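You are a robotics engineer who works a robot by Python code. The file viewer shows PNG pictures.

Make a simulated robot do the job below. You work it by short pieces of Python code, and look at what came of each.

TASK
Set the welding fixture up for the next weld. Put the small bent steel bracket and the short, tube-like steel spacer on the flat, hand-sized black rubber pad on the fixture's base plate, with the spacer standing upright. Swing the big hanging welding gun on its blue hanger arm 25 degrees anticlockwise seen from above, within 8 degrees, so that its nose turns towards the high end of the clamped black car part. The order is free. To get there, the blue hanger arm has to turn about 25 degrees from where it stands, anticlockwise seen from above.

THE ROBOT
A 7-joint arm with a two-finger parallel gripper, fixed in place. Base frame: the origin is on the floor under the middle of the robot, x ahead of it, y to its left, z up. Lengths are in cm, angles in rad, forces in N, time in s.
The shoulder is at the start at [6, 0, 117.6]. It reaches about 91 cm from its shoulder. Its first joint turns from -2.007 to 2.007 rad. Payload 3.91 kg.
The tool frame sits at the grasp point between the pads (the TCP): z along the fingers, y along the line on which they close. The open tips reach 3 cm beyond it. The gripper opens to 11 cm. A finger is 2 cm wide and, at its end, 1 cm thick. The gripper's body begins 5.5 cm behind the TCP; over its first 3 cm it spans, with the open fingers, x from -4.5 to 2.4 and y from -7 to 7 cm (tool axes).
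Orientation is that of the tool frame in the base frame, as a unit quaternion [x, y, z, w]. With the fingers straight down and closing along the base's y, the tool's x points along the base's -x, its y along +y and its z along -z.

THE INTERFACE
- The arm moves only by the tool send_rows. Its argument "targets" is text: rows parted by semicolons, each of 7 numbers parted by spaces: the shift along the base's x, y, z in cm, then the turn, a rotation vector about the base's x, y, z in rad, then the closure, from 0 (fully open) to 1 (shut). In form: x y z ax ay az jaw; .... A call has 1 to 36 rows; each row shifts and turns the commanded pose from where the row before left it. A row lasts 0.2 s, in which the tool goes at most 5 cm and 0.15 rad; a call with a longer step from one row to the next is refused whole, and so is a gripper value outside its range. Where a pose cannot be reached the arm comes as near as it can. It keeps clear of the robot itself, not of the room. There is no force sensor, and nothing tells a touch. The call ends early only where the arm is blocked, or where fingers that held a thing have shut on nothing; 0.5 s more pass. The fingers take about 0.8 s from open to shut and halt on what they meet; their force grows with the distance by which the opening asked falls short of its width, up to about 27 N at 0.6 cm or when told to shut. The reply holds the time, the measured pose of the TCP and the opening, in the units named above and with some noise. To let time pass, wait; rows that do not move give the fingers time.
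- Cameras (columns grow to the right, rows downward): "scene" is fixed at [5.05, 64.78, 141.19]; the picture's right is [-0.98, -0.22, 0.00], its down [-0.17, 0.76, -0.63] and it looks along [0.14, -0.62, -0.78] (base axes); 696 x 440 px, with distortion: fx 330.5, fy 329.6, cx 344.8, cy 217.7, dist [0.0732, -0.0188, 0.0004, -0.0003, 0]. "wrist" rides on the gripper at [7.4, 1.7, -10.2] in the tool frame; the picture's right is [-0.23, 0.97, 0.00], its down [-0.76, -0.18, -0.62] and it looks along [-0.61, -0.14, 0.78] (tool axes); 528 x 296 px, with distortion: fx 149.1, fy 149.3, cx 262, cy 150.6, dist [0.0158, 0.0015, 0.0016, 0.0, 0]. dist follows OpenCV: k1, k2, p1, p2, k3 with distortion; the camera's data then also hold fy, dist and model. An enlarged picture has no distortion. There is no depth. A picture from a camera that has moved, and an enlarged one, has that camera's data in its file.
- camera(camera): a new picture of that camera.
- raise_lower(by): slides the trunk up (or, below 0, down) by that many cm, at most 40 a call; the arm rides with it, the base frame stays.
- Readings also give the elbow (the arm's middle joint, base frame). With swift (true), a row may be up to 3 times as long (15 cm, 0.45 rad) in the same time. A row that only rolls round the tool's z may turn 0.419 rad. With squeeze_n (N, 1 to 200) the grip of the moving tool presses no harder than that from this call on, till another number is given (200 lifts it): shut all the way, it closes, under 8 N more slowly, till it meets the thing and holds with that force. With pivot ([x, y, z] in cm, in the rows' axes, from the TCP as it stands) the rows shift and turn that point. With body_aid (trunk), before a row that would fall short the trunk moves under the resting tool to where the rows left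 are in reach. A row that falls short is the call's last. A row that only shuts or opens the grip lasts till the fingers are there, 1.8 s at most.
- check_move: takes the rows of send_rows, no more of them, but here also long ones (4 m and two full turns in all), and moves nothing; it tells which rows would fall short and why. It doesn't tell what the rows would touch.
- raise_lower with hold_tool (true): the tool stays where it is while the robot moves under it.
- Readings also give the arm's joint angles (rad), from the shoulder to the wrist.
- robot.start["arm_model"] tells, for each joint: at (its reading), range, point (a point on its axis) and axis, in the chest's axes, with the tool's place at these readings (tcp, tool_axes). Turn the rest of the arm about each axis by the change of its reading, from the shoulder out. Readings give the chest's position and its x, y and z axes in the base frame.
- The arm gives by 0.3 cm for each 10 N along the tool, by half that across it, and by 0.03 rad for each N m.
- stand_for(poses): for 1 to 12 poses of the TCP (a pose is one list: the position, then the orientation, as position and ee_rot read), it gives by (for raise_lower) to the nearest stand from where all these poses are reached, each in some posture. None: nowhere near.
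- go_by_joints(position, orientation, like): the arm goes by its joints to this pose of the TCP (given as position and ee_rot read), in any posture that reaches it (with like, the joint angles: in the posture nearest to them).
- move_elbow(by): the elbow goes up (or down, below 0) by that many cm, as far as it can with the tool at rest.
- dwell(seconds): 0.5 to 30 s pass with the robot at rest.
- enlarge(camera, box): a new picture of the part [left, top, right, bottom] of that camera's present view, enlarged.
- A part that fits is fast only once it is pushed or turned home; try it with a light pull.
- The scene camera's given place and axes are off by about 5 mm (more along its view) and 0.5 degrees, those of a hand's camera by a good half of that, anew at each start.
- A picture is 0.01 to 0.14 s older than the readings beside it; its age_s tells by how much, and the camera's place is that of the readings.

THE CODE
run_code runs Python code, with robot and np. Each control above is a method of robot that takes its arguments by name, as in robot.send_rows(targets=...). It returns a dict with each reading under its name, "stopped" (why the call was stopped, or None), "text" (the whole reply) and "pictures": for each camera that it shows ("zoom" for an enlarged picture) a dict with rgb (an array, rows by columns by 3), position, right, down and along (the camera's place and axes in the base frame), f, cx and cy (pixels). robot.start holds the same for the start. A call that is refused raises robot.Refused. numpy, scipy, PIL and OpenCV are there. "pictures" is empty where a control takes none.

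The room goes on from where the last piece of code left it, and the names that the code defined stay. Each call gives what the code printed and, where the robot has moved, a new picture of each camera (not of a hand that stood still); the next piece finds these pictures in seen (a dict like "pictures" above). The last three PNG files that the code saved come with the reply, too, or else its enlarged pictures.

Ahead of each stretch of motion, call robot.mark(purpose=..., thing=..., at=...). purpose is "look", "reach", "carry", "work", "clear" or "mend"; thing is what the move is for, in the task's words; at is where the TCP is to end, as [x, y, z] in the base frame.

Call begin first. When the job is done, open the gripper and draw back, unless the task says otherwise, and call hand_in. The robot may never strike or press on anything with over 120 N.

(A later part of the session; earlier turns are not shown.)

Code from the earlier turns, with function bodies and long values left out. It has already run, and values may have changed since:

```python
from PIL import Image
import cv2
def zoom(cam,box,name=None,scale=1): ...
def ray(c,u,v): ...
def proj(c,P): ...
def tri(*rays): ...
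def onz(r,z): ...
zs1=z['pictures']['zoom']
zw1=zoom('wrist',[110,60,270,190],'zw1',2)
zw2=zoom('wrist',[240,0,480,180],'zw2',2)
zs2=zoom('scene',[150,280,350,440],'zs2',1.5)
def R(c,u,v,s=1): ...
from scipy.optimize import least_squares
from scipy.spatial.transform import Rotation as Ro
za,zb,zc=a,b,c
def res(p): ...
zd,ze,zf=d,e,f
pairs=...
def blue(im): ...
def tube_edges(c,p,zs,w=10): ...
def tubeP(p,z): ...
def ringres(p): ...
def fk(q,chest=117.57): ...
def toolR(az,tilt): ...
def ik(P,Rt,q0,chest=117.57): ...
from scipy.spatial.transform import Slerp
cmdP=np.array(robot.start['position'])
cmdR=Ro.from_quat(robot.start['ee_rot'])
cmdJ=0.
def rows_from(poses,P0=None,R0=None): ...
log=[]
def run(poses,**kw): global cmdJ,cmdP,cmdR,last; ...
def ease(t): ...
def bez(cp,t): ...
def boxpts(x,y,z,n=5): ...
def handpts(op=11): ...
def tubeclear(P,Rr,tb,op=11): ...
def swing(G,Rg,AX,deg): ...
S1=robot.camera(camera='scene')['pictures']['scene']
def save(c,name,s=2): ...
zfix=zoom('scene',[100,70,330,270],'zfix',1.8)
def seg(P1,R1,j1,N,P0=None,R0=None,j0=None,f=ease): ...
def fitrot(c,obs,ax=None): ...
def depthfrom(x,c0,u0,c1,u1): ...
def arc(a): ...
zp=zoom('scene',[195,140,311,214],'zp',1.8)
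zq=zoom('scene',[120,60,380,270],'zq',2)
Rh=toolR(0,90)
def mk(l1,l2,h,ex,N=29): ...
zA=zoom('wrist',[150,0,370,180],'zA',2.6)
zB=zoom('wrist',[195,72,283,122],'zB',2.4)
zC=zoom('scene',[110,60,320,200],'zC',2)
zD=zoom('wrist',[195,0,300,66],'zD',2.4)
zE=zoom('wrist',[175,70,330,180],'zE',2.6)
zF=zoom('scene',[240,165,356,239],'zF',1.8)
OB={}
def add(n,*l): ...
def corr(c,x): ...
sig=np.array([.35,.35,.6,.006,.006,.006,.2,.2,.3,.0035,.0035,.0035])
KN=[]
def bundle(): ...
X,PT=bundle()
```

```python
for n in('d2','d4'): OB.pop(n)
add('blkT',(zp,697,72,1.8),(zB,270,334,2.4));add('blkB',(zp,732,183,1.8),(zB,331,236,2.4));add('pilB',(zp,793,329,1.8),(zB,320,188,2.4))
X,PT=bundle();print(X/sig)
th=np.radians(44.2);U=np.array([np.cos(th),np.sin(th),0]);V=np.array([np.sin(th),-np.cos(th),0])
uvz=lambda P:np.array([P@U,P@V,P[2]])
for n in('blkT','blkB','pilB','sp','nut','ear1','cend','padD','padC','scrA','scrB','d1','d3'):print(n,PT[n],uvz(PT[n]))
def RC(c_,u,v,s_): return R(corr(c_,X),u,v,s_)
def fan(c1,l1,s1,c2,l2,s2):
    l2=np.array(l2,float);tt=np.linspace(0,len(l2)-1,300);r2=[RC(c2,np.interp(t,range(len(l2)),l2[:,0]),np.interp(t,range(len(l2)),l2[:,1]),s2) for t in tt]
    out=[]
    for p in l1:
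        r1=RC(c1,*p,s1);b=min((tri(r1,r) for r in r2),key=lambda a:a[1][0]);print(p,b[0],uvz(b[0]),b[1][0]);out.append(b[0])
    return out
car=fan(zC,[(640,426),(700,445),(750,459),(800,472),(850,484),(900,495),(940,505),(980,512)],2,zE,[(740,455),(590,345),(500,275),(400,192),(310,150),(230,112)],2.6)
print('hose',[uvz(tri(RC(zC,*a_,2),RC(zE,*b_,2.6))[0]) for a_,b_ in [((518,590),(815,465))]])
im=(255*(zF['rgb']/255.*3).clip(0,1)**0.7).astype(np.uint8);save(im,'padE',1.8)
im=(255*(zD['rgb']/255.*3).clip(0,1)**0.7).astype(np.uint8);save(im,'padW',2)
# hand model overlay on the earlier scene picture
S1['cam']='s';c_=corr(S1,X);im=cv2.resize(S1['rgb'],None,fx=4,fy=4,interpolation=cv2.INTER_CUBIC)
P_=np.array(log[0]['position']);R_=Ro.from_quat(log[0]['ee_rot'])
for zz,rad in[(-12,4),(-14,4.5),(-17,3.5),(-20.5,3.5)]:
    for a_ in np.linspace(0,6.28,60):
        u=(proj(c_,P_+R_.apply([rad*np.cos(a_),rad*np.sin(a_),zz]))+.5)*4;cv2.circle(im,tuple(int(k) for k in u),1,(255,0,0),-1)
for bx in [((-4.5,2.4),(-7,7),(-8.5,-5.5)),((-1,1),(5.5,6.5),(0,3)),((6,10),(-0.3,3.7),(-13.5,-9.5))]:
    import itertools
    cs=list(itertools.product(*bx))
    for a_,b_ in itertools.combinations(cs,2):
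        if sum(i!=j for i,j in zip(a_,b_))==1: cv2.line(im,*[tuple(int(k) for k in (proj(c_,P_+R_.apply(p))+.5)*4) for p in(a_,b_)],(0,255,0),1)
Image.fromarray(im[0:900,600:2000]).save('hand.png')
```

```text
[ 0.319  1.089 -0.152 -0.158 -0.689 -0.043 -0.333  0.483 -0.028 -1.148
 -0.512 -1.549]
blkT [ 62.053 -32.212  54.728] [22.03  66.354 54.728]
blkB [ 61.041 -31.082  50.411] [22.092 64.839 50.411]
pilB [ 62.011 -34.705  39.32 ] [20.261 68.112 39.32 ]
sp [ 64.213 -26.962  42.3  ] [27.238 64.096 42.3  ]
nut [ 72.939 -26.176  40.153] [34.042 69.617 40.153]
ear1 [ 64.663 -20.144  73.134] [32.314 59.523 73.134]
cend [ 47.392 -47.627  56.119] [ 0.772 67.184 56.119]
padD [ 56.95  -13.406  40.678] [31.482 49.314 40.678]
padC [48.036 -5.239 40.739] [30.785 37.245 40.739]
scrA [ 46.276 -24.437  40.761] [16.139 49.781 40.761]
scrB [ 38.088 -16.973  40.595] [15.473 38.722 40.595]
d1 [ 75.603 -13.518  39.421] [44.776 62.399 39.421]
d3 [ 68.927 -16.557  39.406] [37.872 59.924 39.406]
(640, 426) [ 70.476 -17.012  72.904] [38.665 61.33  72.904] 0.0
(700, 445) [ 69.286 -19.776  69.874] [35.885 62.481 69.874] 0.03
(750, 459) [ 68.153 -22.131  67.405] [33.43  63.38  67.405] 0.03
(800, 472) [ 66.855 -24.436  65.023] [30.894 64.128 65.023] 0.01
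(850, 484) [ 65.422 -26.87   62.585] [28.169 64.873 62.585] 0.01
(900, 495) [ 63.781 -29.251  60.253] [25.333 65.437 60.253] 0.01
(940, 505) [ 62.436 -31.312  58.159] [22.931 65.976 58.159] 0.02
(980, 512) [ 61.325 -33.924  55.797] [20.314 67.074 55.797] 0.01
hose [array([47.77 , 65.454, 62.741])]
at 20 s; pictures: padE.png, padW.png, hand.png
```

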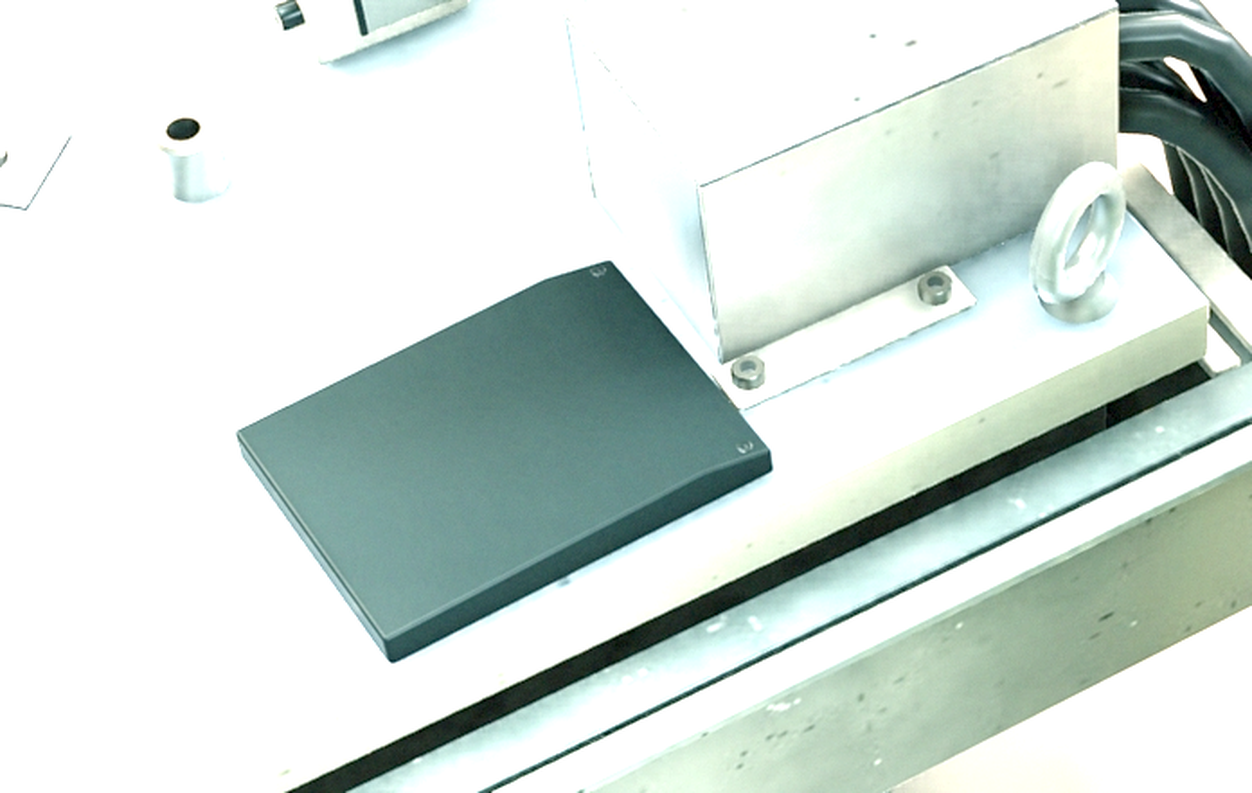

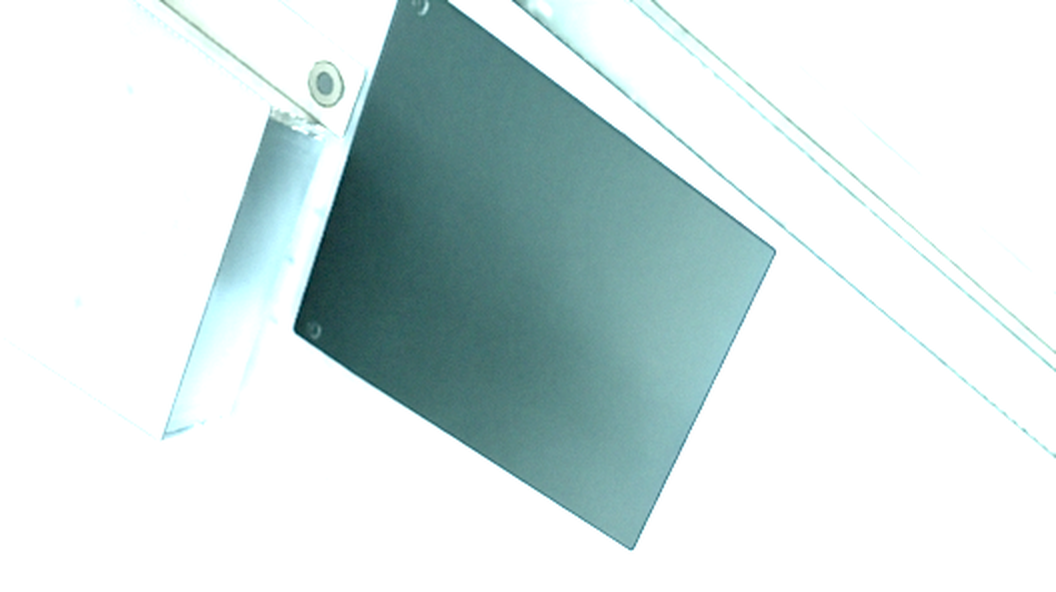

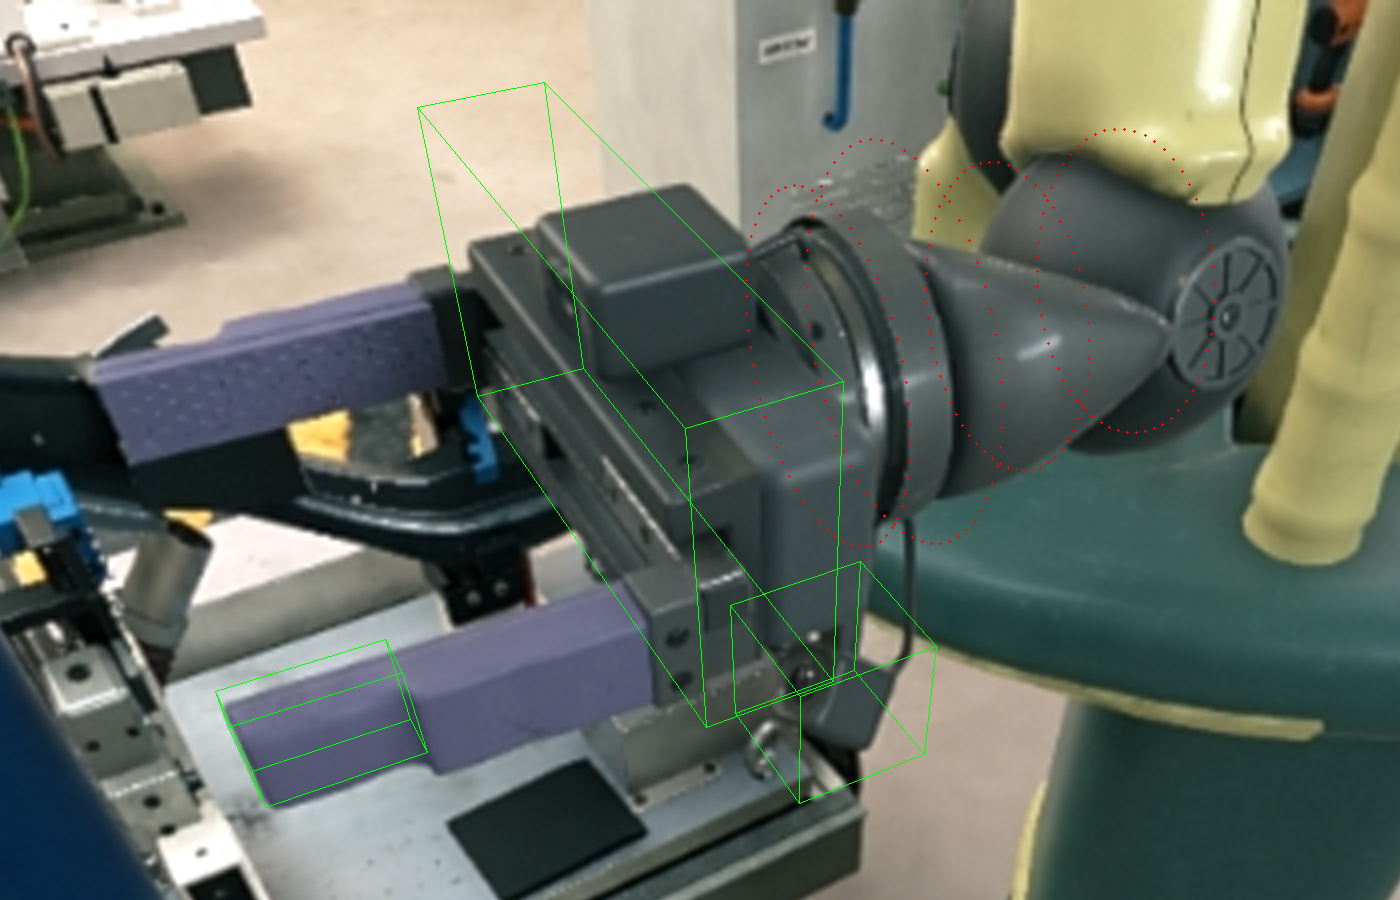

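```python
print('far edge');fan(zF,[(245,428),(350,376),(450,326),(548,278),(605,261)],1.8,zD,[(765,665),(352,398)],2.4)
print('near edge');fan(zF,[(400,632),(500,578),(600,524),(700,471),(740,460)],1.8,zD,[(936,303),(541,0),(480,-47)],2.4)
from scipy.spatial import cKDTree
def grid(u,v,z,st=0.5): return np.array(np.meshgrid(*[np.linspace(a,b,max(2,int(abs(b-a)/st)+1)) for a,b in(u,v,z)])).reshape(3,-1).T
def W_(A): return A[:,:1]*U+A[:,1:2]*V+A[:,2:]*np.array([0,0,1.])
cu=np.array([uvz(p) for p in car])[::-1]
obs={}
obs['car']=np.vstack([grid((u_,u_),(np.interp(u_,cu[:,0],cu[:,1]),80),(np.interp(u_,cu[:,0],cu[:,2]),np.interp(u_,cu[:,0],cu[:,2])+6)) for u_ in np.arange(0,46,0.5)])
obs['block']=grid((12,22.1),(64.8,72),(50,56));obs['pillar']=grid((13,21.7),(66,74),(39.4,50))
obs['ear']=grid((32.3,45),(59.3,60),(73,81.6));obs['hose']=np.vstack([grid((44,52),(61.5,70),(50,66)),grid((41,50),(61.5,70),(64,73))])
obs['clamp']=grid((47,57),(33,62),(39.4,84),1);obs['box']=grid((-5,13.9),(43.8,55),(39.4,49.5))
trees={k:cKDTree(W_(v)) for k,v in obs.items()}
def cyl(r,z0,z1): return np.array([[r*np.cos(a),r*np.sin(a),z] for a in np.linspace(0,6.28,24) for z in np.linspace(z0,z1,12)])
def hand2(op):
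    h=op/2
    sph=np.random.RandomState(0).randn(300,3);sph=sph/np.linalg.norm(sph,axis=1)[:,None]*3.8+[0,0,-20.5]
    return np.vstack([boxpts((-1,1),(h,h+1),(0,3)),boxpts((-1,1),(-h-1,-h),(0,3)),boxpts((-1.1,1.1),(h,h+1.5),(-6.5,0)),boxpts((-1.1,1.1),(-h-1.5,-h),(-6.5,0)),boxpts((-2.3,2.4),(-6.5,6.5),(-10.7,-6)),boxpts((-4.5,0),(-2.2,2.2),(-10.5,-6)),cyl(3.8,-20.5,-10.7),sph,boxpts((6.3,9.8),(0,3.6),(-13.5,-9.3))])
def clear(P,Rr,op):
    Xp=Rr.apply(hand2(op))+P;d={k:round(float(t.query(Xp)[0].min()),1) for k,t in trees.items()};d['zmin']=round(float(Xp[:,2].min()),2);d['camz']=round(float(Xp[-250:,2].min()),1);return d
FL=np.array([77.2,-26.2,41.5])
for az in(0,-8,-15):
    for tl in(40,45,50,55):
        Rr=toolR(az,tl);P=FL-Rr.apply([0,0,1.8]);print(az,tl,clear(P,Rr,7),ik(P,Rr,np.array([.3,.9,-.1,1.2,1,0.3,-1]),77.6))
SP=np.array([64.2,-26.96,41.2])
for az in(-15,-25,-40):
    for tl in(55,65):
        Rr=toolR(az,tl);P=SP-Rr.apply([0,0,2]);print('sp',az,tl,clear(P,Rr,6),ik(P,Rr,np.array([.3,.9,-.1,1.2,0,0.3,0]),77.6))
```

```text
far edge
(245, 428) [ 56.724 -13.645  40.809] [31.154 49.328 40.809] 0.01
(350, 376) [ 53.736 -16.885  40.94 ] [26.752 49.568 40.94 ] 0.01
(450, 326) [ 50.806 -20.081  41.065] [22.424 49.816 41.065] 0.01
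(548, 278) [ 47.892 -23.26   41.145] [18.118 50.063 41.145] 0.01
(605, 261) [ 46.264 -25.166  40.527] [15.623 50.296 40.527] 0.0
near edge
(400, 632) [47.655 -5.604 40.845] [30.258 37.241 40.845] 0.02
(500, 578) [44.87  -8.611 41.043] [26.165 37.455 41.043] 0.02
(600, 524) [ 42.029 -11.678  41.249] [21.99  37.673 41.249] 0.01
(700, 471) [ 39.139 -14.791  41.413] [17.748 37.89  41.413] 0.02
(740, 460) [ 37.978 -16.025  40.944] [16.055 37.965 40.944] 0.0
0 40 {'car': 2.3, 'block': 1.1, 'pillar': 2.9, 'ear': 14.9, 'hose': 5.9, 'clamp': 9.1, 'box': 10.1, 'zmin': 39.96, 'camz': 41.1} (array([ 0.786,  1.569,  0.735,  1.084,  0.347, -0.089, -1.363]), np.float64(0.015272352142586557))
0 45 {'car': 1.0, 'block': 1.2, 'pillar': 3.3, 'ear': 13.3, 'hose': 5.4, 'clamp': 8.8, 'box': 11.7, 'zmin': 39.94, 'camz': 42.4} (array([ 0.677,  1.494,  0.522,  1.038,  0.628,  0.018, -1.423]), np.float64(0.014384913588582026))
0 50 {'car': 0.2, 'block': 2.0, 'pillar': 3.8, 'ear': 11.9, 'hose': 4.8, 'clamp': 8.6, 'box': 12.1, 'zmin': 39.94, 'camz': 43.7} (array([ 0.517,  1.442,  0.197,  0.975,  0.911,  0.189, -1.409]), np.float64(0.008644813262132872))
0 55 {'car': 0.0, 'block': 3.1, 'pillar': 4.3, 'ear': 10.6, 'hose': 4.3, 'clamp': 8.4, 'box': 12.6, 'zmin': 39.94, 'camz': 45.0} (array([ 0.395,  1.447, -0.066,  0.893,  0.925,  0.356, -1.192]), np.float64(0.003814581636743085))
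-8 40 {'car': 4.0, 'block': 3.3, 'pillar': 3.4, 'ear': 14.3, 'hose': 4.9, 'clamp': 8.1, 'box': 11.0, 'zmin': 39.96, 'camz': 41.1} (array([ 0.721,  1.521,  0.631,  1.137,  0.262, -0.227, -1.061]), np.float64(0.013953850796748943))
-8 45 {'car': 2.6, 'block': 3.3, 'pillar': 3.8, 'ear': 12.7, 'hose': 4.4, 'clamp': 8.0, 'box': 12.6, 'zmin': 39.94, 'camz': 42.4} (array([ 0.636,  1.469,  0.481,  1.089,  0.532, -0.113, -1.167]), np.float64(0.013425894827482823))
-8 50 {'car': 1.3, 'block': 3.8, 'pillar': 4.2, 'ear': 11.2, 'hose': 3.9, 'clamp': 7.9, 'box': 13.1, 'zmin': 39.94, 'camz': 43.7} (array([ 0.494,  1.424,  0.203,  1.024,  0.868,  0.062, -1.244]), np.float64(0.009535597057125091))
-8 55 {'car': 0.2, 'block': 4.2, 'pillar': 4.7, 'ear': 10.0, 'hose': 3.5, 'clamp': 7.9, 'box': 13.6, 'zmin': 39.94, 'camz': 45.0} (array([ 0.345,  1.431, -0.119,  0.941,  0.96 ,  0.274, -1.056]), np.float64(0.003556673435270875))
-15 40 {'car': 5.4, 'block': 4.3, 'pillar': 4.1, 'ear': 13.9, 'hose': 4.0, 'clamp': 7.5, 'box': 12.2, 'zmin': 39.96, 'camz': 41.1} (array([ 0.629,  1.475,  0.493,  1.161,  0.306, -0.315, -0.861]), np.float64(0.01284991366432114))
-15 45 {'car': 3.9, 'block': 4.2, 'pillar': 4.4, 'ear': 12.3, 'hose': 3.6, 'clamp': 7.5, 'box': 13.7, 'zmin': 39.94, 'camz': 42.4} (array([ 0.563,  1.44 ,  0.381,  1.112,  0.558, -0.188, -0.988]), np.float64(0.01239707242416428))
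-15 50 {'car': 2.5, 'block': 4.4, 'pillar': 4.7, 'ear': 10.9, 'hose': 3.2, 'clamp': 7.5, 'box': 14.6, 'zmin': 39.94, 'camz': 43.7} (array([ 0.435,  1.411,  0.133,  1.047,  0.896, -0.004, -1.097]), np.float64(0.008351033301016655))
-15 55 {'car': 1.1, 'block': 4.7, 'pillar': 5.1, 'ear': 9.7, 'hose': 2.8, 'clamp': 7.5, 'box': 14.9, 'zmin': 39.94, 'camz': 45.0} (array([ 0.282,  1.429, -0.207,  0.962,  0.994,  0.235, -0.903]), np.float64(0.005471236141034547))
sp -15 55 {'car': 5.2, 'block': 0.3, 'pillar': 0.9, 'ear': 15.1, 'hose': 13.0, 'clamp': 15.6, 'box': 4.7, 'zmin': 39.81, 'camz': 44.8} (array([ 0.553,  1.215,  0.113,  1.595, -0.217, -0.262, -0.057]), np.float64(0.004932701398425293))
sp -15 65 {'car': 3.3, 'block': 0.2, 'pillar': 0.3, 'ear': 11.7, 'hose': 12.0, 'clamp': 14.9, 'box': 5.7, 'zmin': 39.87, 'camz': 47.3} (array([ 0.538,  1.213,  0.12 ,  1.474, -0.119,  0.033, -0.14 ]), np.float64(0.0035880948600284504))
sp -25 55 {'car': 6.1, 'block': 1.3, 'pillar': 1.4, 'ear': 14.2, 'hose': 11.9, 'clamp': 14.7, 'box': 4.9, 'zmin': 39.81, 'camz': 44.8} (array([ 0.423,  1.208, -0.015,  1.605, -0.024, -0.282,  0.038]), np.float64(0.0047048506540453075))
sp -25 65 {'car': 4.3, 'block': 0.1, 'pillar': 0.8, 'ear': 11.0, 'hose': 11.2, 'clamp': 14.2, 'box': 6.7, 'zmin': 39.87, 'camz': 47.3} (array([ 0.432,  1.207, -0.002,  1.482,  0.004,  0.017,  0.   ]), np.float64(0.002825125892210231))
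sp -40 55 {'car': 6.8, 'block': 2.9, 'pillar': 1.7, 'ear': 13.1, 'hose': 10.6, 'clamp': 13.6, 'box': 6.0, 'zmin': 39.81, 'camz': 44.8} (array([ 0.228,  1.228, -0.209,  1.581,  0.264, -0.226,  0.181]), np.float64(0.004359654404111404))
sp -40 65 {'car': 5.1, 'block': 1.5, 'pillar': 1.7, 'ear': 9.9, 'hose': 10.5, 'clamp': 13.4, 'box': 6.8, 'zmin': 39.87, 'camz': 47.3} (array([ 0.273,  1.223, -0.186,  1.464,  0.191,  0.056,  0.209]), np.float64(0.002642402651728633))
at 20 s; pictures: none, as the robot has not moved
```

```python
print([clear(np.array([55,-11,zz]),Rh,8) for zz in (90,75,62)])
for az in(-50,-60):
    for tl in(48,55):
        Rr=toolR(az,tl);P=SP-Rr.apply([0,0,2]);print('sp',az,tl,clear(P,Rr,5.5),ik(P,Rr,np.array([.3,.9,-.1,1.2,0,-0.3,0]),77.6))
robot.mark(purpose='reach',thing='short tube-like steel spacer',at=[63.5,-26,42.7])
r=robot.raise_lower(by=-38);last=r;print(r['text']);cmdP=cmdP+[0,0,-38]
W3=robot.camera(camera='wrist')['pictures']['wrist'];W3['cam']='w';save(W3,'w3',2.5)
print(proj(W3,PT['sp']),proj(W3,PT['nut']))
```

```text
[{'car': 16.7, 'block': 34.8, 'pillar': 40.8, 'ear': 10.8, 'hose': 21.5, 'clamp': 11.4, 'box': 39.9, 'zmin': 87.0, 'camz': 99.3}, {'car': 11.8, 'block': 22.5, 'pillar': 27.9, 'ear': 7.6, 'hose': 15.2, 'clamp': 9.1, 'box': 26.3, 'zmin': 72.0, 'camz': 84.3}, {'car': 11.6, 'block': 16.1, 'pillar': 19.3, 'ear': 7.6, 'hose': 13.0, 'clamp': 9.1, 'box': 16.6, 'zmin': 59.0, 'camz': 71.3}]
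sp -50 48 {'car': 8.7, 'block': 4.2, 'pillar': 1.9, 'ear': 14.9, 'hose': 10.1, 'clamp': 12.5, 'box': 7.5, 'zmin': 39.79, 'camz': 43.0} (array([ 0.08 ,  1.282, -0.335,  1.592,  0.585, -0.316,  0.175]), np.float64(0.005997835414167984))
sp -50 55 {'car': 7.3, 'block': 3.5, 'pillar': 1.9, 'ear': 12.4, 'hose': 10.0, 'clamp': 12.6, 'box': 7.5, 'zmin': 39.81, 'camz': 44.8} (array([ 0.092,  1.268, -0.365,  1.54 ,  0.447, -0.126,  0.294]), np.float64(0.005589281100416042))
sp -60 48 {'car': 9.1, 'block': 4.7, 'pillar': 2.1, 'ear': 14.3, 'hose': 9.1, 'clamp': 11.0, 'box': 8.7, 'zmin': 39.79, 'camz': 43.0} (array([-0.12 ,  1.384, -0.611,  1.521,  0.678, -0.091,  0.461]), np.float64(0.011661213201896994))
sp -60 55 {'car': 7.7, 'block': 3.9, 'pillar': 2.1, 'ear': 11.8, 'hose': 9.1, 'clamp': 11.2, 'box': 8.7, 'zmin': 39.81, 'camz': 44.8} (array([-0.042,  1.336, -0.548,  1.478,  0.497,  0.028,  0.547]), np.float64(0.008828554620747088))
clock: 25.8
position: [54.83, -10.99, 64.06]
ee_rot: [-0.001, 1.0, -0.001, 0.0]
opening: 7.85
joint angles: [0.113, 0.709, -0.155, 1.777, 0.164, 0.667, -0.361]
elbow: [33.96, -3.87, 106.86]
trunk travel left (down, up): [-38.1, 60.9]
chest position: [0.02, -0.07, 79.64]
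chest axes: [[1.0, -0.0003, -0.0002], [0.0003, 1.0, 0.0], [0.0002, 0.0, 1.0]]
[208.473 134.695] [225.977 154.519]
at 26 s; pictures: scene, wrist, w3.png
```

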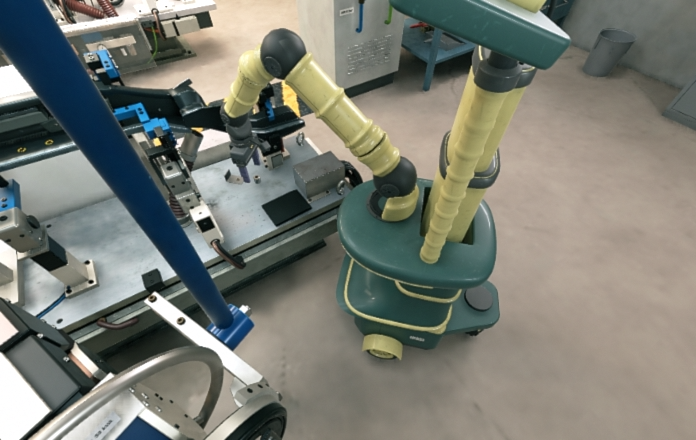

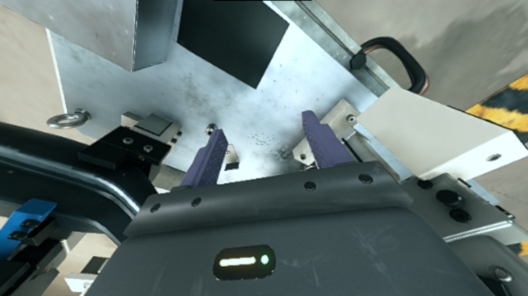

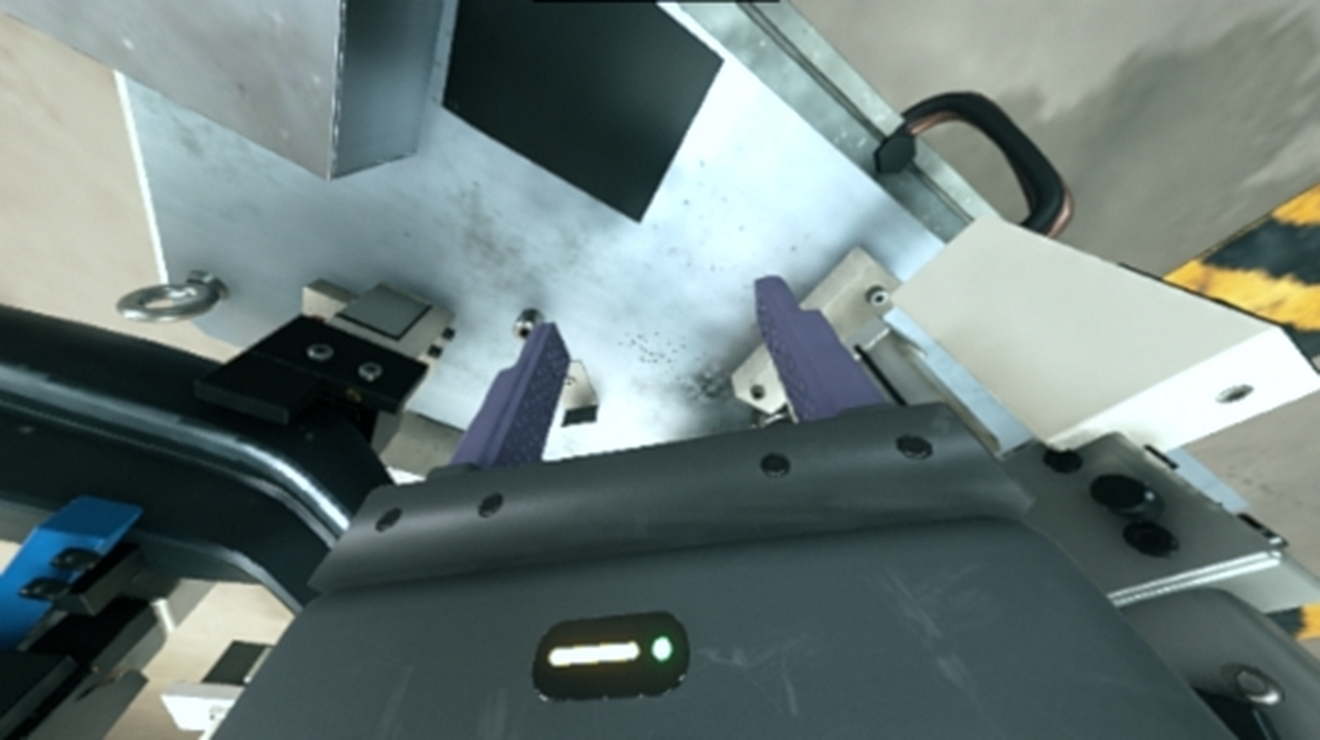

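```python
zG=zoom('wrist',[120,105,290,185],'zG',2.6);zH=zoom('wrist',[125,0,305,100],'zH',2.6)
zG['cam']=zH['cam']='w'
def pred(c_,s_,names=None):
    for n in PT:
        if n.startswith('g_'): continue
        k=corr(c_,X);u=(proj(k,PT[n])+.5)*s_-.5
        if (PT[n]-k['position'])@k['along']>0 and 0<u[0]<c_['rgb'].shape[1]*s_ and 0<u[1]<c_['rgb'].shape[0]*s_: print(n,u.round(0),end='; ')
    print()
pred(zG,2.6);pred(zH,2.6)
zI=zoom('scene',[195,120,311,194],'zI',1.8);zI['cam']='s'
P_=np.array(last['position']);R_=Ro.from_quat(last['ee_rot'])
for y in(3.925,4.925,-3.925,-4.925): print(y,[((proj(corr(zI,X),P_+R_.apply([x_,y,3]))+.5)*1.8).round() for x_ in(-1,1)])
```

```text
sp [713. 291.]; nut [854. 454.]; b1 [891. 380.]; b2 [776. 400.]; ft1 [941. 582.]; ft2 [827. 597.]; fb1 [952. 518.]; sb1 [223. 409.]; sb2 [ 68. 348.]; brass [168. 492.]; d1 [1208.  438.]; d3 [1082.  304.]; blkT [299. 553.]; blkB [409. 393.]; pilB [489. 231.]; 
padD [982. 678.]; padC [1232.  196.]; scrA [422. 336.]; box2 [ 55. 554.]; 
3.925 [array([545., 645.]), array([604., 655.])]
4.925 [array([533., 667.]), array([591., 677.])]
-3.925 [array([639., 483.]), array([695., 492.])]
-4.925 [array([650., 463.]), array([706., 472.])]
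at 26 s; pictures: zG.png, zH.png, zI.png
```

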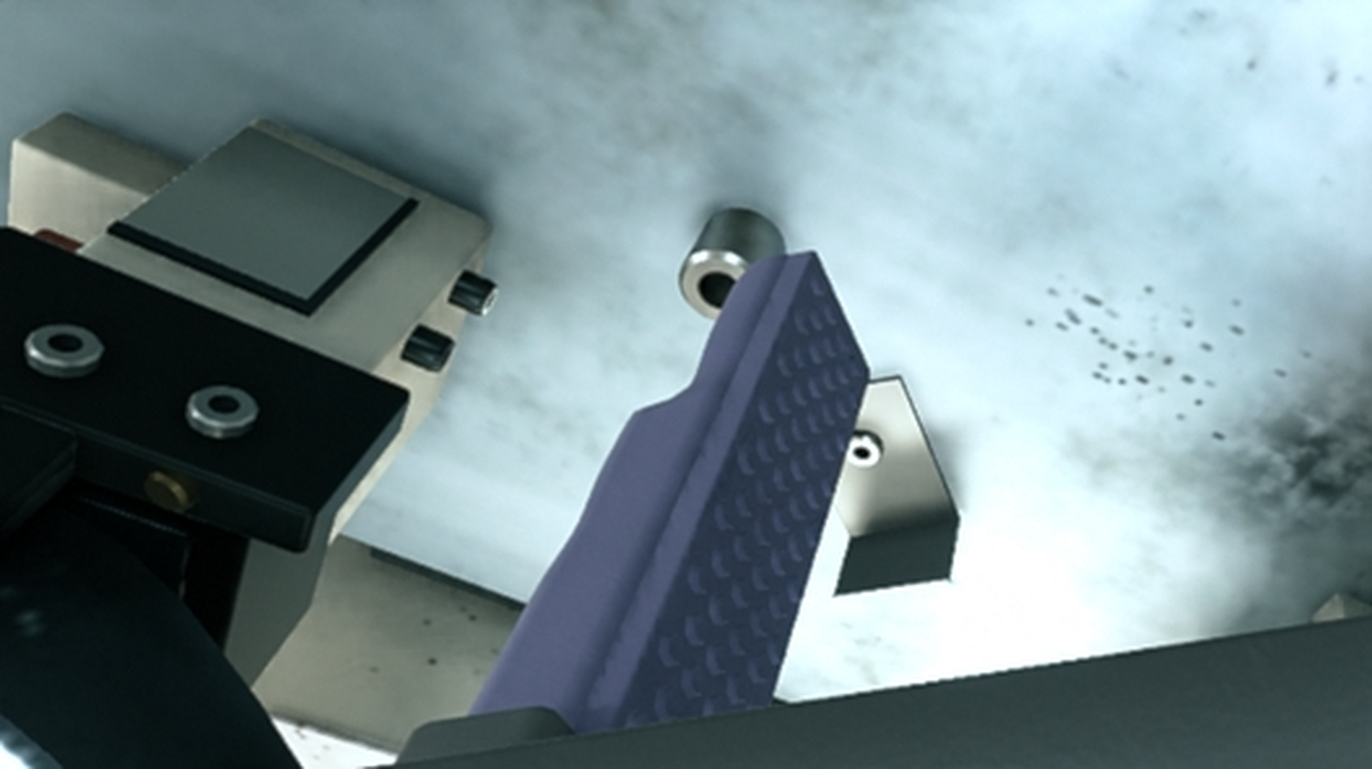

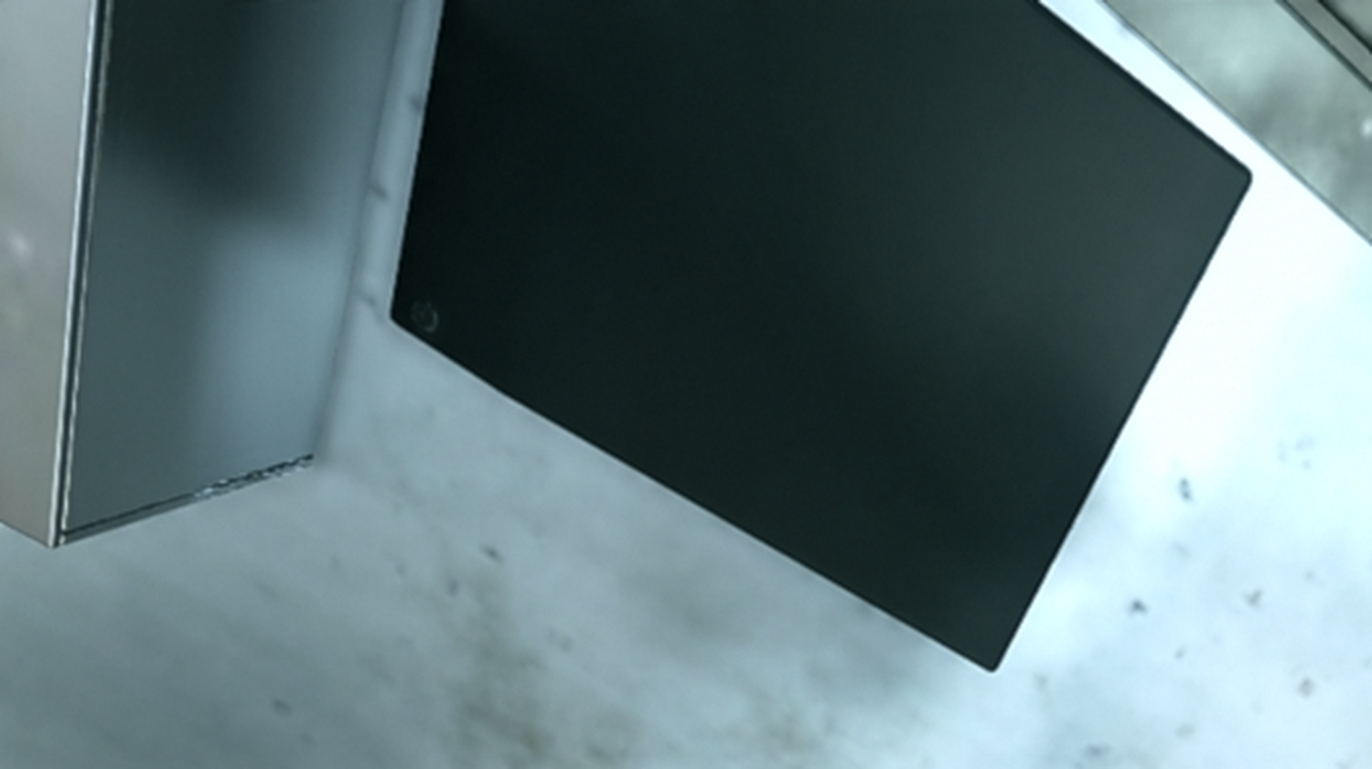

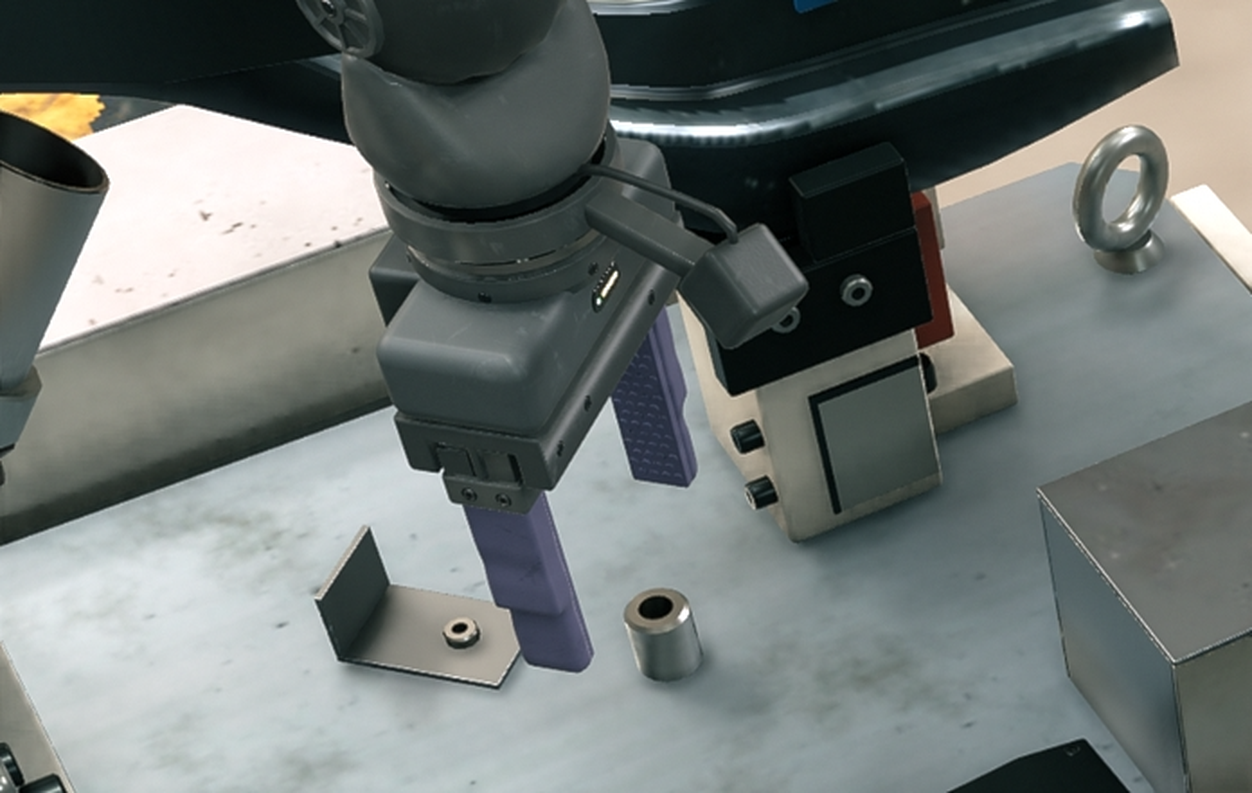

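```python
for n,u in dict(sp=(717,289),nut=(861,452),b1=(901,377),ft1=(950,580),ft2=(834,596),fb1=(960,517),sb1=(224,405),sb2=(66,344),brass=(168,491),d1=(1219,435),d3=(1093,300),blkT=(301,551),blkB=(410,392),pilB=(490,224)).items(): add(n,(zG,*u,2.6))
for n,u in dict(padD=(994,672),padC=(1253,178),scrA=(425,317),box2=(54,547)).items(): add(n,(zH,*u,2.6))
add('d5',(zF,211,542,1.8),(zD,865,615,2.4),(zH,1137,606,2.6));add('d6',(zF,262,589,1.8),(zD,898,522,2.4),(zH,1185,488,2.6))
px=lambda u,v,s_:np.array([(u+.5)/s_-.5,(v+.5)/s_-.5])
KN=[(zI,px(633,478,1.8),P_+R_.apply([-1,-3.925,3]),2.0),(zI,px(688,487,1.8),P_+R_.apply([1,-3.925,3]),2.0),(zs1,np.array([244,132.]),np.array([23.93,35.14,113.41]),4.0)]
X,PT=bundle();print(X/sig)
def show(names):
    for n in names: print(n,PT[n],uvz(PT[n])[:2],[float(np.linalg.norm(proj(corr(c_,X),PT[n])-u).round(1)) for c_,u in OB[n]])
show(['sp','nut','b1','b2','ft1','ft2','fb1','d1','d3','d5','d6','padD','padC','scrA','scrB','blkB','pilB','box2'])
print('pillar bolt',uvz(tri(RC(zp,750,284,1.8),RC(zG,490,298,2.6))[0]))
```

```text
[ 0.754  1.444 -0.988 -0.255 -0.543 -0.1   -1.078  0.842 -0.395  0.013
  0.473 -0.698]
sp [ 64.011 -26.791  42.088] [27.212 63.833] [2.6, 0.7, 1.1, 1.4]
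nut [ 72.644 -25.865  40.249] [34.047 69.188] [0.3, 0.5, 0.6]
b1 [ 70.127 -23.573  39.706] [33.84  65.789] [1.3, 0.9, 1.4]
b2 [ 70.139 -28.059  39.563] [30.722 69.015] [0.6, 0.4]
ft1 [ 77.069 -23.655  42.964] [38.76  70.688] [0.7, 0.9, 1.2]
ft2 [ 76.964 -28.086  42.911] [35.596 73.792] [0.2, 0.6, 0.7]
fb1 [ 76.905 -23.597  39.733] [38.683 70.533] [0.3, 0.9, 0.9]
d1 [ 75.29  -13.165  39.579] [44.798 61.927] [0.7, 1.2, 1.2]
d3 [ 68.632 -16.211  39.549] [37.902 59.47 ] [0.5, 1.2, 1.2]
d5 [56.272 -8.852 39.502] [34.17  45.577] [0.4, 1.4, 1.8]
d6 [53.64  -7.11  39.533] [33.498 42.493] [0.6, 1.6, 1.9]
padD [ 56.691 -13.099  40.597] [31.51  48.914] [2.4, 1.0, 0.8, 1.5]
padC [47.719 -4.862 40.964] [30.821 36.753] [0.5, 2.2, 2.8]
scrA [ 45.933 -24.134  40.891] [16.104 49.325] [0.3, 1.4, 2.3]
scrB [ 37.808 -16.746  40.622] [15.431 38.364] [0.2, 0.1]
blkB [ 60.781 -30.851  50.536] [22.067 64.492] [0.8, 0.1, 0.8]
pilB [ 61.675 -34.423  39.403] [20.217 67.676] [0.5, 0.4, 1.0]
box2 [ 47.918 -29.611  49.002] [13.709 54.635] [2.1, 0.8, 1.1, 3.4]
pillar bolt [21.471 67.94  42.328]
at 26 s; pictures: none, as the robot has not moved
```

```python
Rsp=toolR(-48,55);zt_=Rsp.apply([0,0,1]);SP=np.array([64.0,-26.8,41.3]);Psp=SP-2*zt_
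def path(cp,R1,j1,N,rs=(0,1),js=(0,1),R0=None,j0=None,f=ease):
    R0=cmdR if R0 is None else R0;j0=cmdJ if j0 is None else j0
    sl=Slerp([0,1],Ro.concatenate([R0,R1]));w=lambda t,a:ease(np.clip((t-a[0])/(a[1]-a[0]),0,1))
    return [(bez(cp,f(i/N)),sl(w(i/N,rs)),j0+(j1-j0)*w(i/N,js)) for i in range(1,N+1)]
def vet(poses,verbose=False):
    q=np.array(last['joint angles']);mn={}
    for P,Rr,j in poses:
        c_=clear(P,Rr,max(2.5,11*(1-j)));q,er=ik(P,Rr,q,last['chest position'][2])
        if verbose: print(P,c_,q)
        for k,v in c_.items(): mn[k]=min(mn.get(k,1e9),v)
    t,mx=rows_from(poses);ck=robot.check_move(targets=t)['text'];print(mn,mx,q,ck);return ck.startswith('every row') and mx[0]<5 and mx[1]<0.15,mn
poses=path([cmdP,cmdP+[1,-4,-5],Psp-12*zt_,Psp-6.5*zt_],Rsp,0.5,12)
ok,mn=vet(poses)
if ok and min(mn.values())>3:
    run(poses)
    W4=robot.camera(camera='wrist')['pictures']['wrist'];W4['cam']='w';print(proj(W4,PT['sp']),proj(W4,PT['nut']))
    save(W4,'w4',2.5);zJ=zoom('wrist',[175,40,375,150],'zJ',2.6);zJ['cam']='w';pred(zJ,2.6)
```

```text
{'car': 7.4, 'block': 5.1, 'pillar': 5.0, 'ear': 7.2, 'hose': 10.8, 'clamp': 9.2, 'box': 7.6, 'zmin': 45.23, 'camz': 50.3} [np.float64(2.7637340237087207), np.float64(0.12706868830319304)] [ 0.121  1.125 -0.249  1.741  0.591 -0.248  0.053] every row is in reach
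clock: 28.7
position: [60.74, -23.37, 48.26]
ee_rot: [0.388, 0.871, -0.122, 0.275]
opening: 5.64
joint angles: [0.122, 1.124, -0.251, 1.745, 0.572, -0.251, 0.072]
elbow: [42.19, -5.36, 93.22]
joints allow a turn about the tool's z of: [4.538, -5.585]
trunk travel left (down, up): [-38.1, 60.9]
chest position: [0.03, -0.07, 79.64]
chest axes: [[1.0, 0.0003, -0.0002], [-0.0003, 1.0, -0.0001], [0.0002, 0.0001, 1.0]]
stopped None cmd [ 60.738 -23.177  48.263] err [ 0.002 -0.193 -0.003] [ 0.    -0.001 -0.   ]
[264.477 111.592] [312.004 108.337]
sp [627. 491.]; nut [951. 471.]; b1 [951. 360.]; b2 [800. 475.]; ft1 [1184.  560.]; ft2 [1018.  638.]; fb1 [1143.  436.]; pilB [362. 543.];
at 29 s; pictures: scene, wrist, w4.png, zJ.png
```

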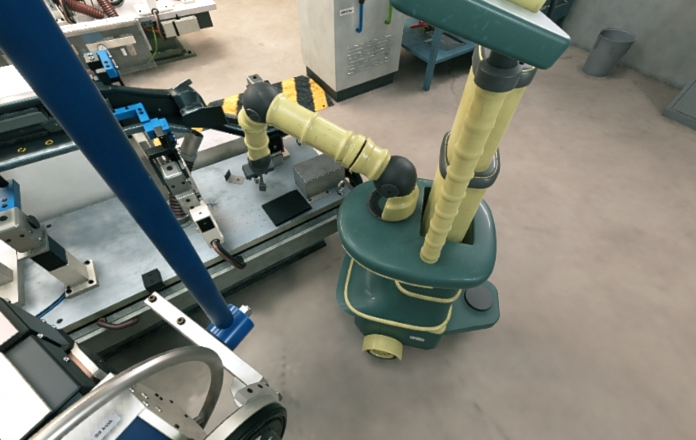

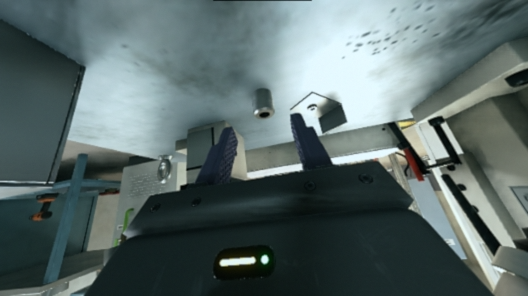

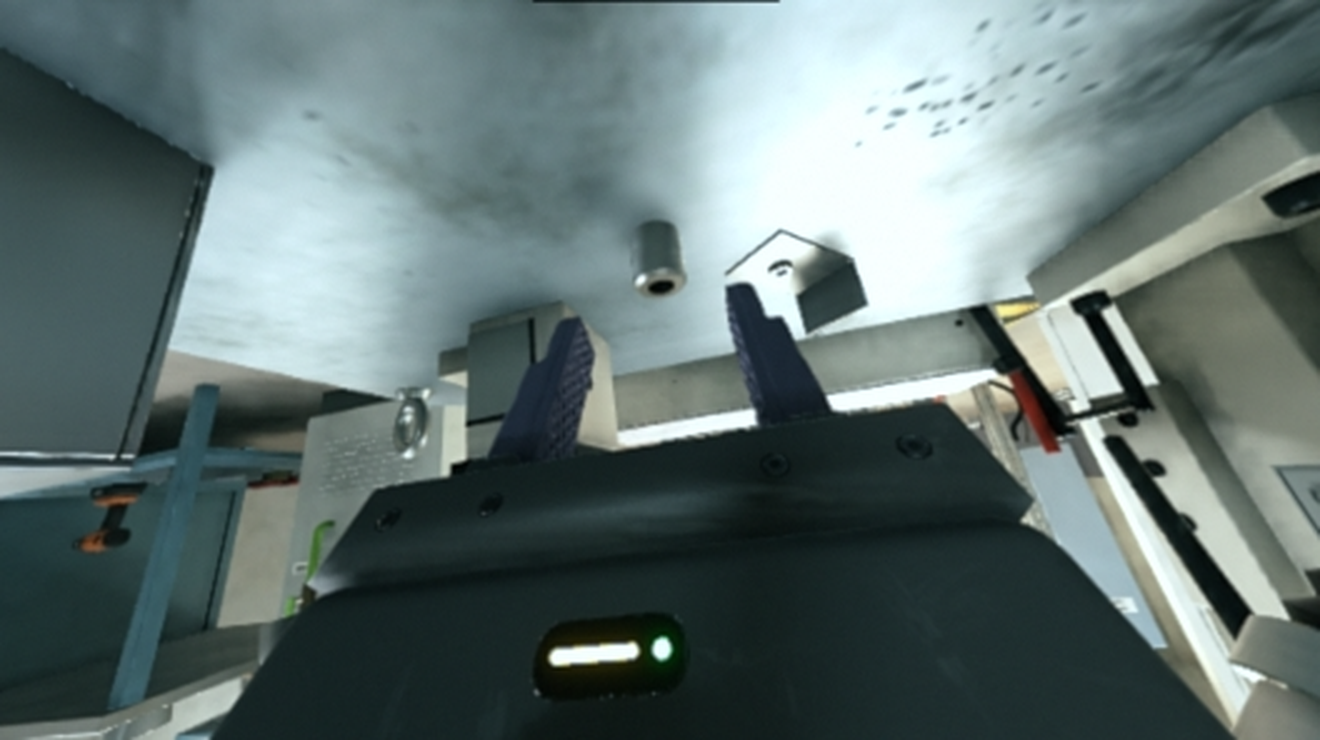

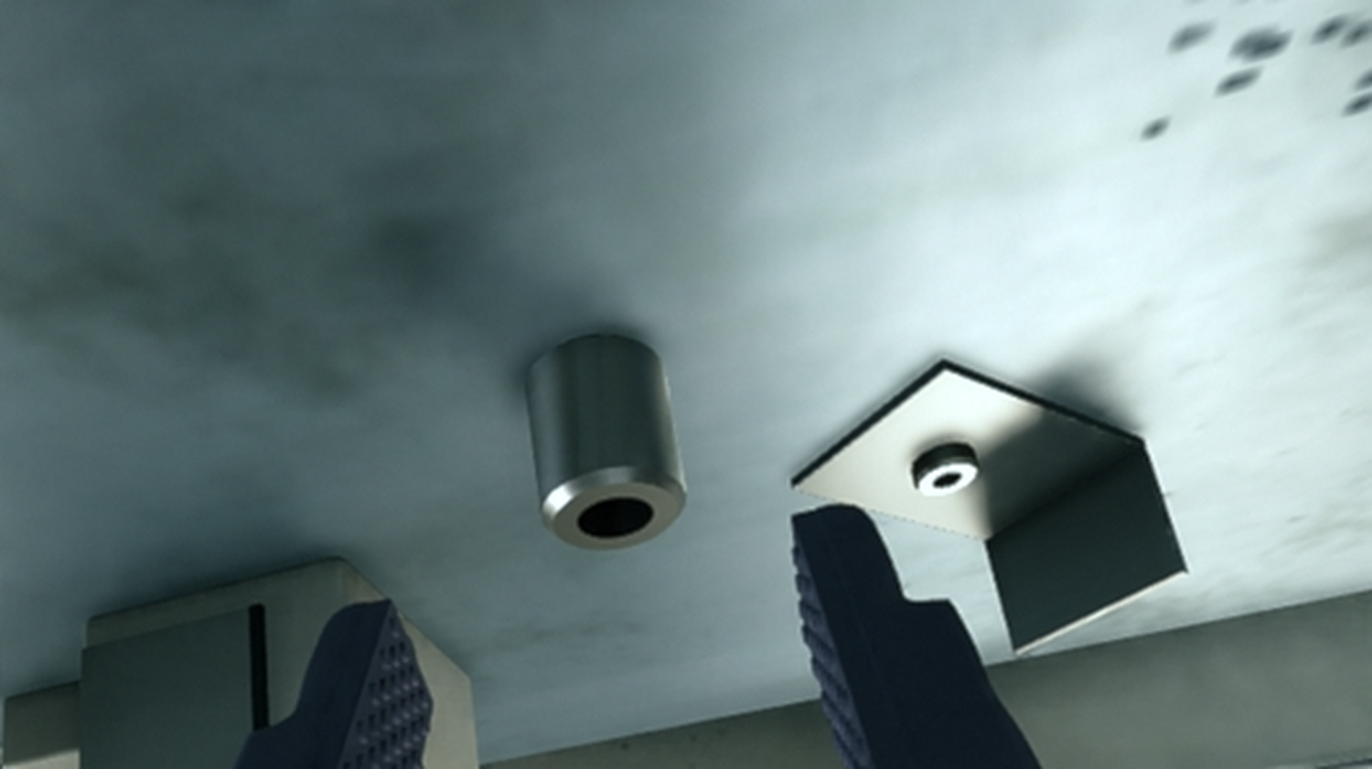

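```python
OB['sp']=[o for o in OB['sp'] if o[0] is not zw1]
for n,u in dict(sp=(615,517),nut=(946,480),b1=(944,368),b2=(793,487),ft1=(1187,572),ft2=(1015,654),fb1=(1143,444),pilB=(342,558)).items(): add(n,(zJ,*u,2.6))
add('d3',(zJ,1260,44,2.6))
P_=np.array(last['position']);R_=Ro.from_quat(last['ee_rot'])
for p,u in [((1,2.82,3),(791,517)),((1,-2.82,3),(391,600)),((-1,-2.82,3),(432,703))]:
    print(u,(proj(corr(zJ,X),P_+R_.apply(p))+.5)*2.6,(proj(zJ,P_+R_.apply(p))+.5)*2.6)
X,PT=bundle();print(X/sig)
show(['sp','nut','b1','b2','ft1','ft2','fb1','d1','d3','d5','d6','padD','padC','scrA','scrB','blkB','pilB','box2'])
for p,u in [((1,2.82,3),(791,517)),((1,-2.82,3),(391,600)),((-1,-2.82,3),(432,703))]:
    print(u,(proj(corr(zJ,X),P_+R_.apply(p))+.5)*2.6)
print('dia',np.linalg.norm(onz(RC(zJ,541,518,2.6),PT['sp'][2]-.15)-onz(RC(zJ,687,495,2.6),PT['sp'][2]-.15)),'front foot',onz(RC(zJ,593,335,2.6),PT['d3'][2]))
```

```text
(791, 517) [802.107 503.511] [789.349 512.835]
(391, 600) [418.545 584.077] [403.697 594.59 ]
(432, 703) [460.145 693.444] [447.053 703.862]
[ 1.099  1.766 -1.544 -0.094 -0.496 -0.071 -0.458  0.878 -1.727  0.185
  0.6   -0.573]
sp [ 63.695 -26.46   42.788] [27.217 63.376] [0.8, 0.4, 0.1, 1.7]
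nut [ 72.381 -25.61   40.615] [34.036 68.822] [0.6, 0.6, 0.4, 1.1]
b1 [ 69.885 -23.339  40.022] [33.83  65.454] [1.6, 0.9, 1.1, 1.4]
b2 [ 69.86  -27.798  39.974] [30.704 68.633] [0.7, 0.4, 0.1]
ft1 [ 76.737 -23.327  43.448] [38.75  70.221] [0.9, 1.6, 0.7, 2.7]
ft2 [ 76.59  -27.748  43.458] [35.563 73.288] [0.5, 1.0, 0.8, 1.0]
fb1 [ 76.607 -23.296  40.16 ] [38.679 70.109] [0.6, 1.4, 0.3, 2.5]
d1 [ 75.023 -12.946  39.942] [44.76  61.585] [0.7, 1.0, 1.1]
d3 [ 68.359 -16.089  40.024] [37.79  59.191] [2.1, 0.5, 2.5, 14.2]
d5 [56.031 -8.636 39.856] [34.148 45.254] [0.4, 1.2, 1.6]
d6 [53.402 -6.896 39.884] [33.477 42.174] [0.6, 1.4, 1.7]
padD [ 56.454 -12.882  40.898] [31.492 48.593] [2.9, 0.8, 0.9, 1.5]
padC [47.487 -4.649 41.305] [30.803 36.439] [0.4, 1.9, 2.5]
scrA [ 45.7   -23.899  41.259] [16.101 48.994] [0.3, 1.2, 2.1]
scrB [ 37.576 -16.508  40.992] [15.43  38.032] [0.2, 0.1]
blkB [ 60.528 -30.606  50.896] [22.056 64.14 ] [0.7, 0.1, 0.8]
pilB [ 61.285 -34.075  39.965] [20.18  67.155] [1.4, 1.7, 0.6, 3.3]
box2 [ 47.683 -29.391  49.304] [13.695 54.314] [2.6, 0.8, 1.3, 3.8]
(791, 517) [787.336 510.716]
(391, 600) [414.406 588.99 ]
(432, 703) [455.317 695.428]
dia 2.719719132254411 front foot [ 62.762 -25.179  40.024]
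at 29 s; pictures: none, as the robot has not moved
```

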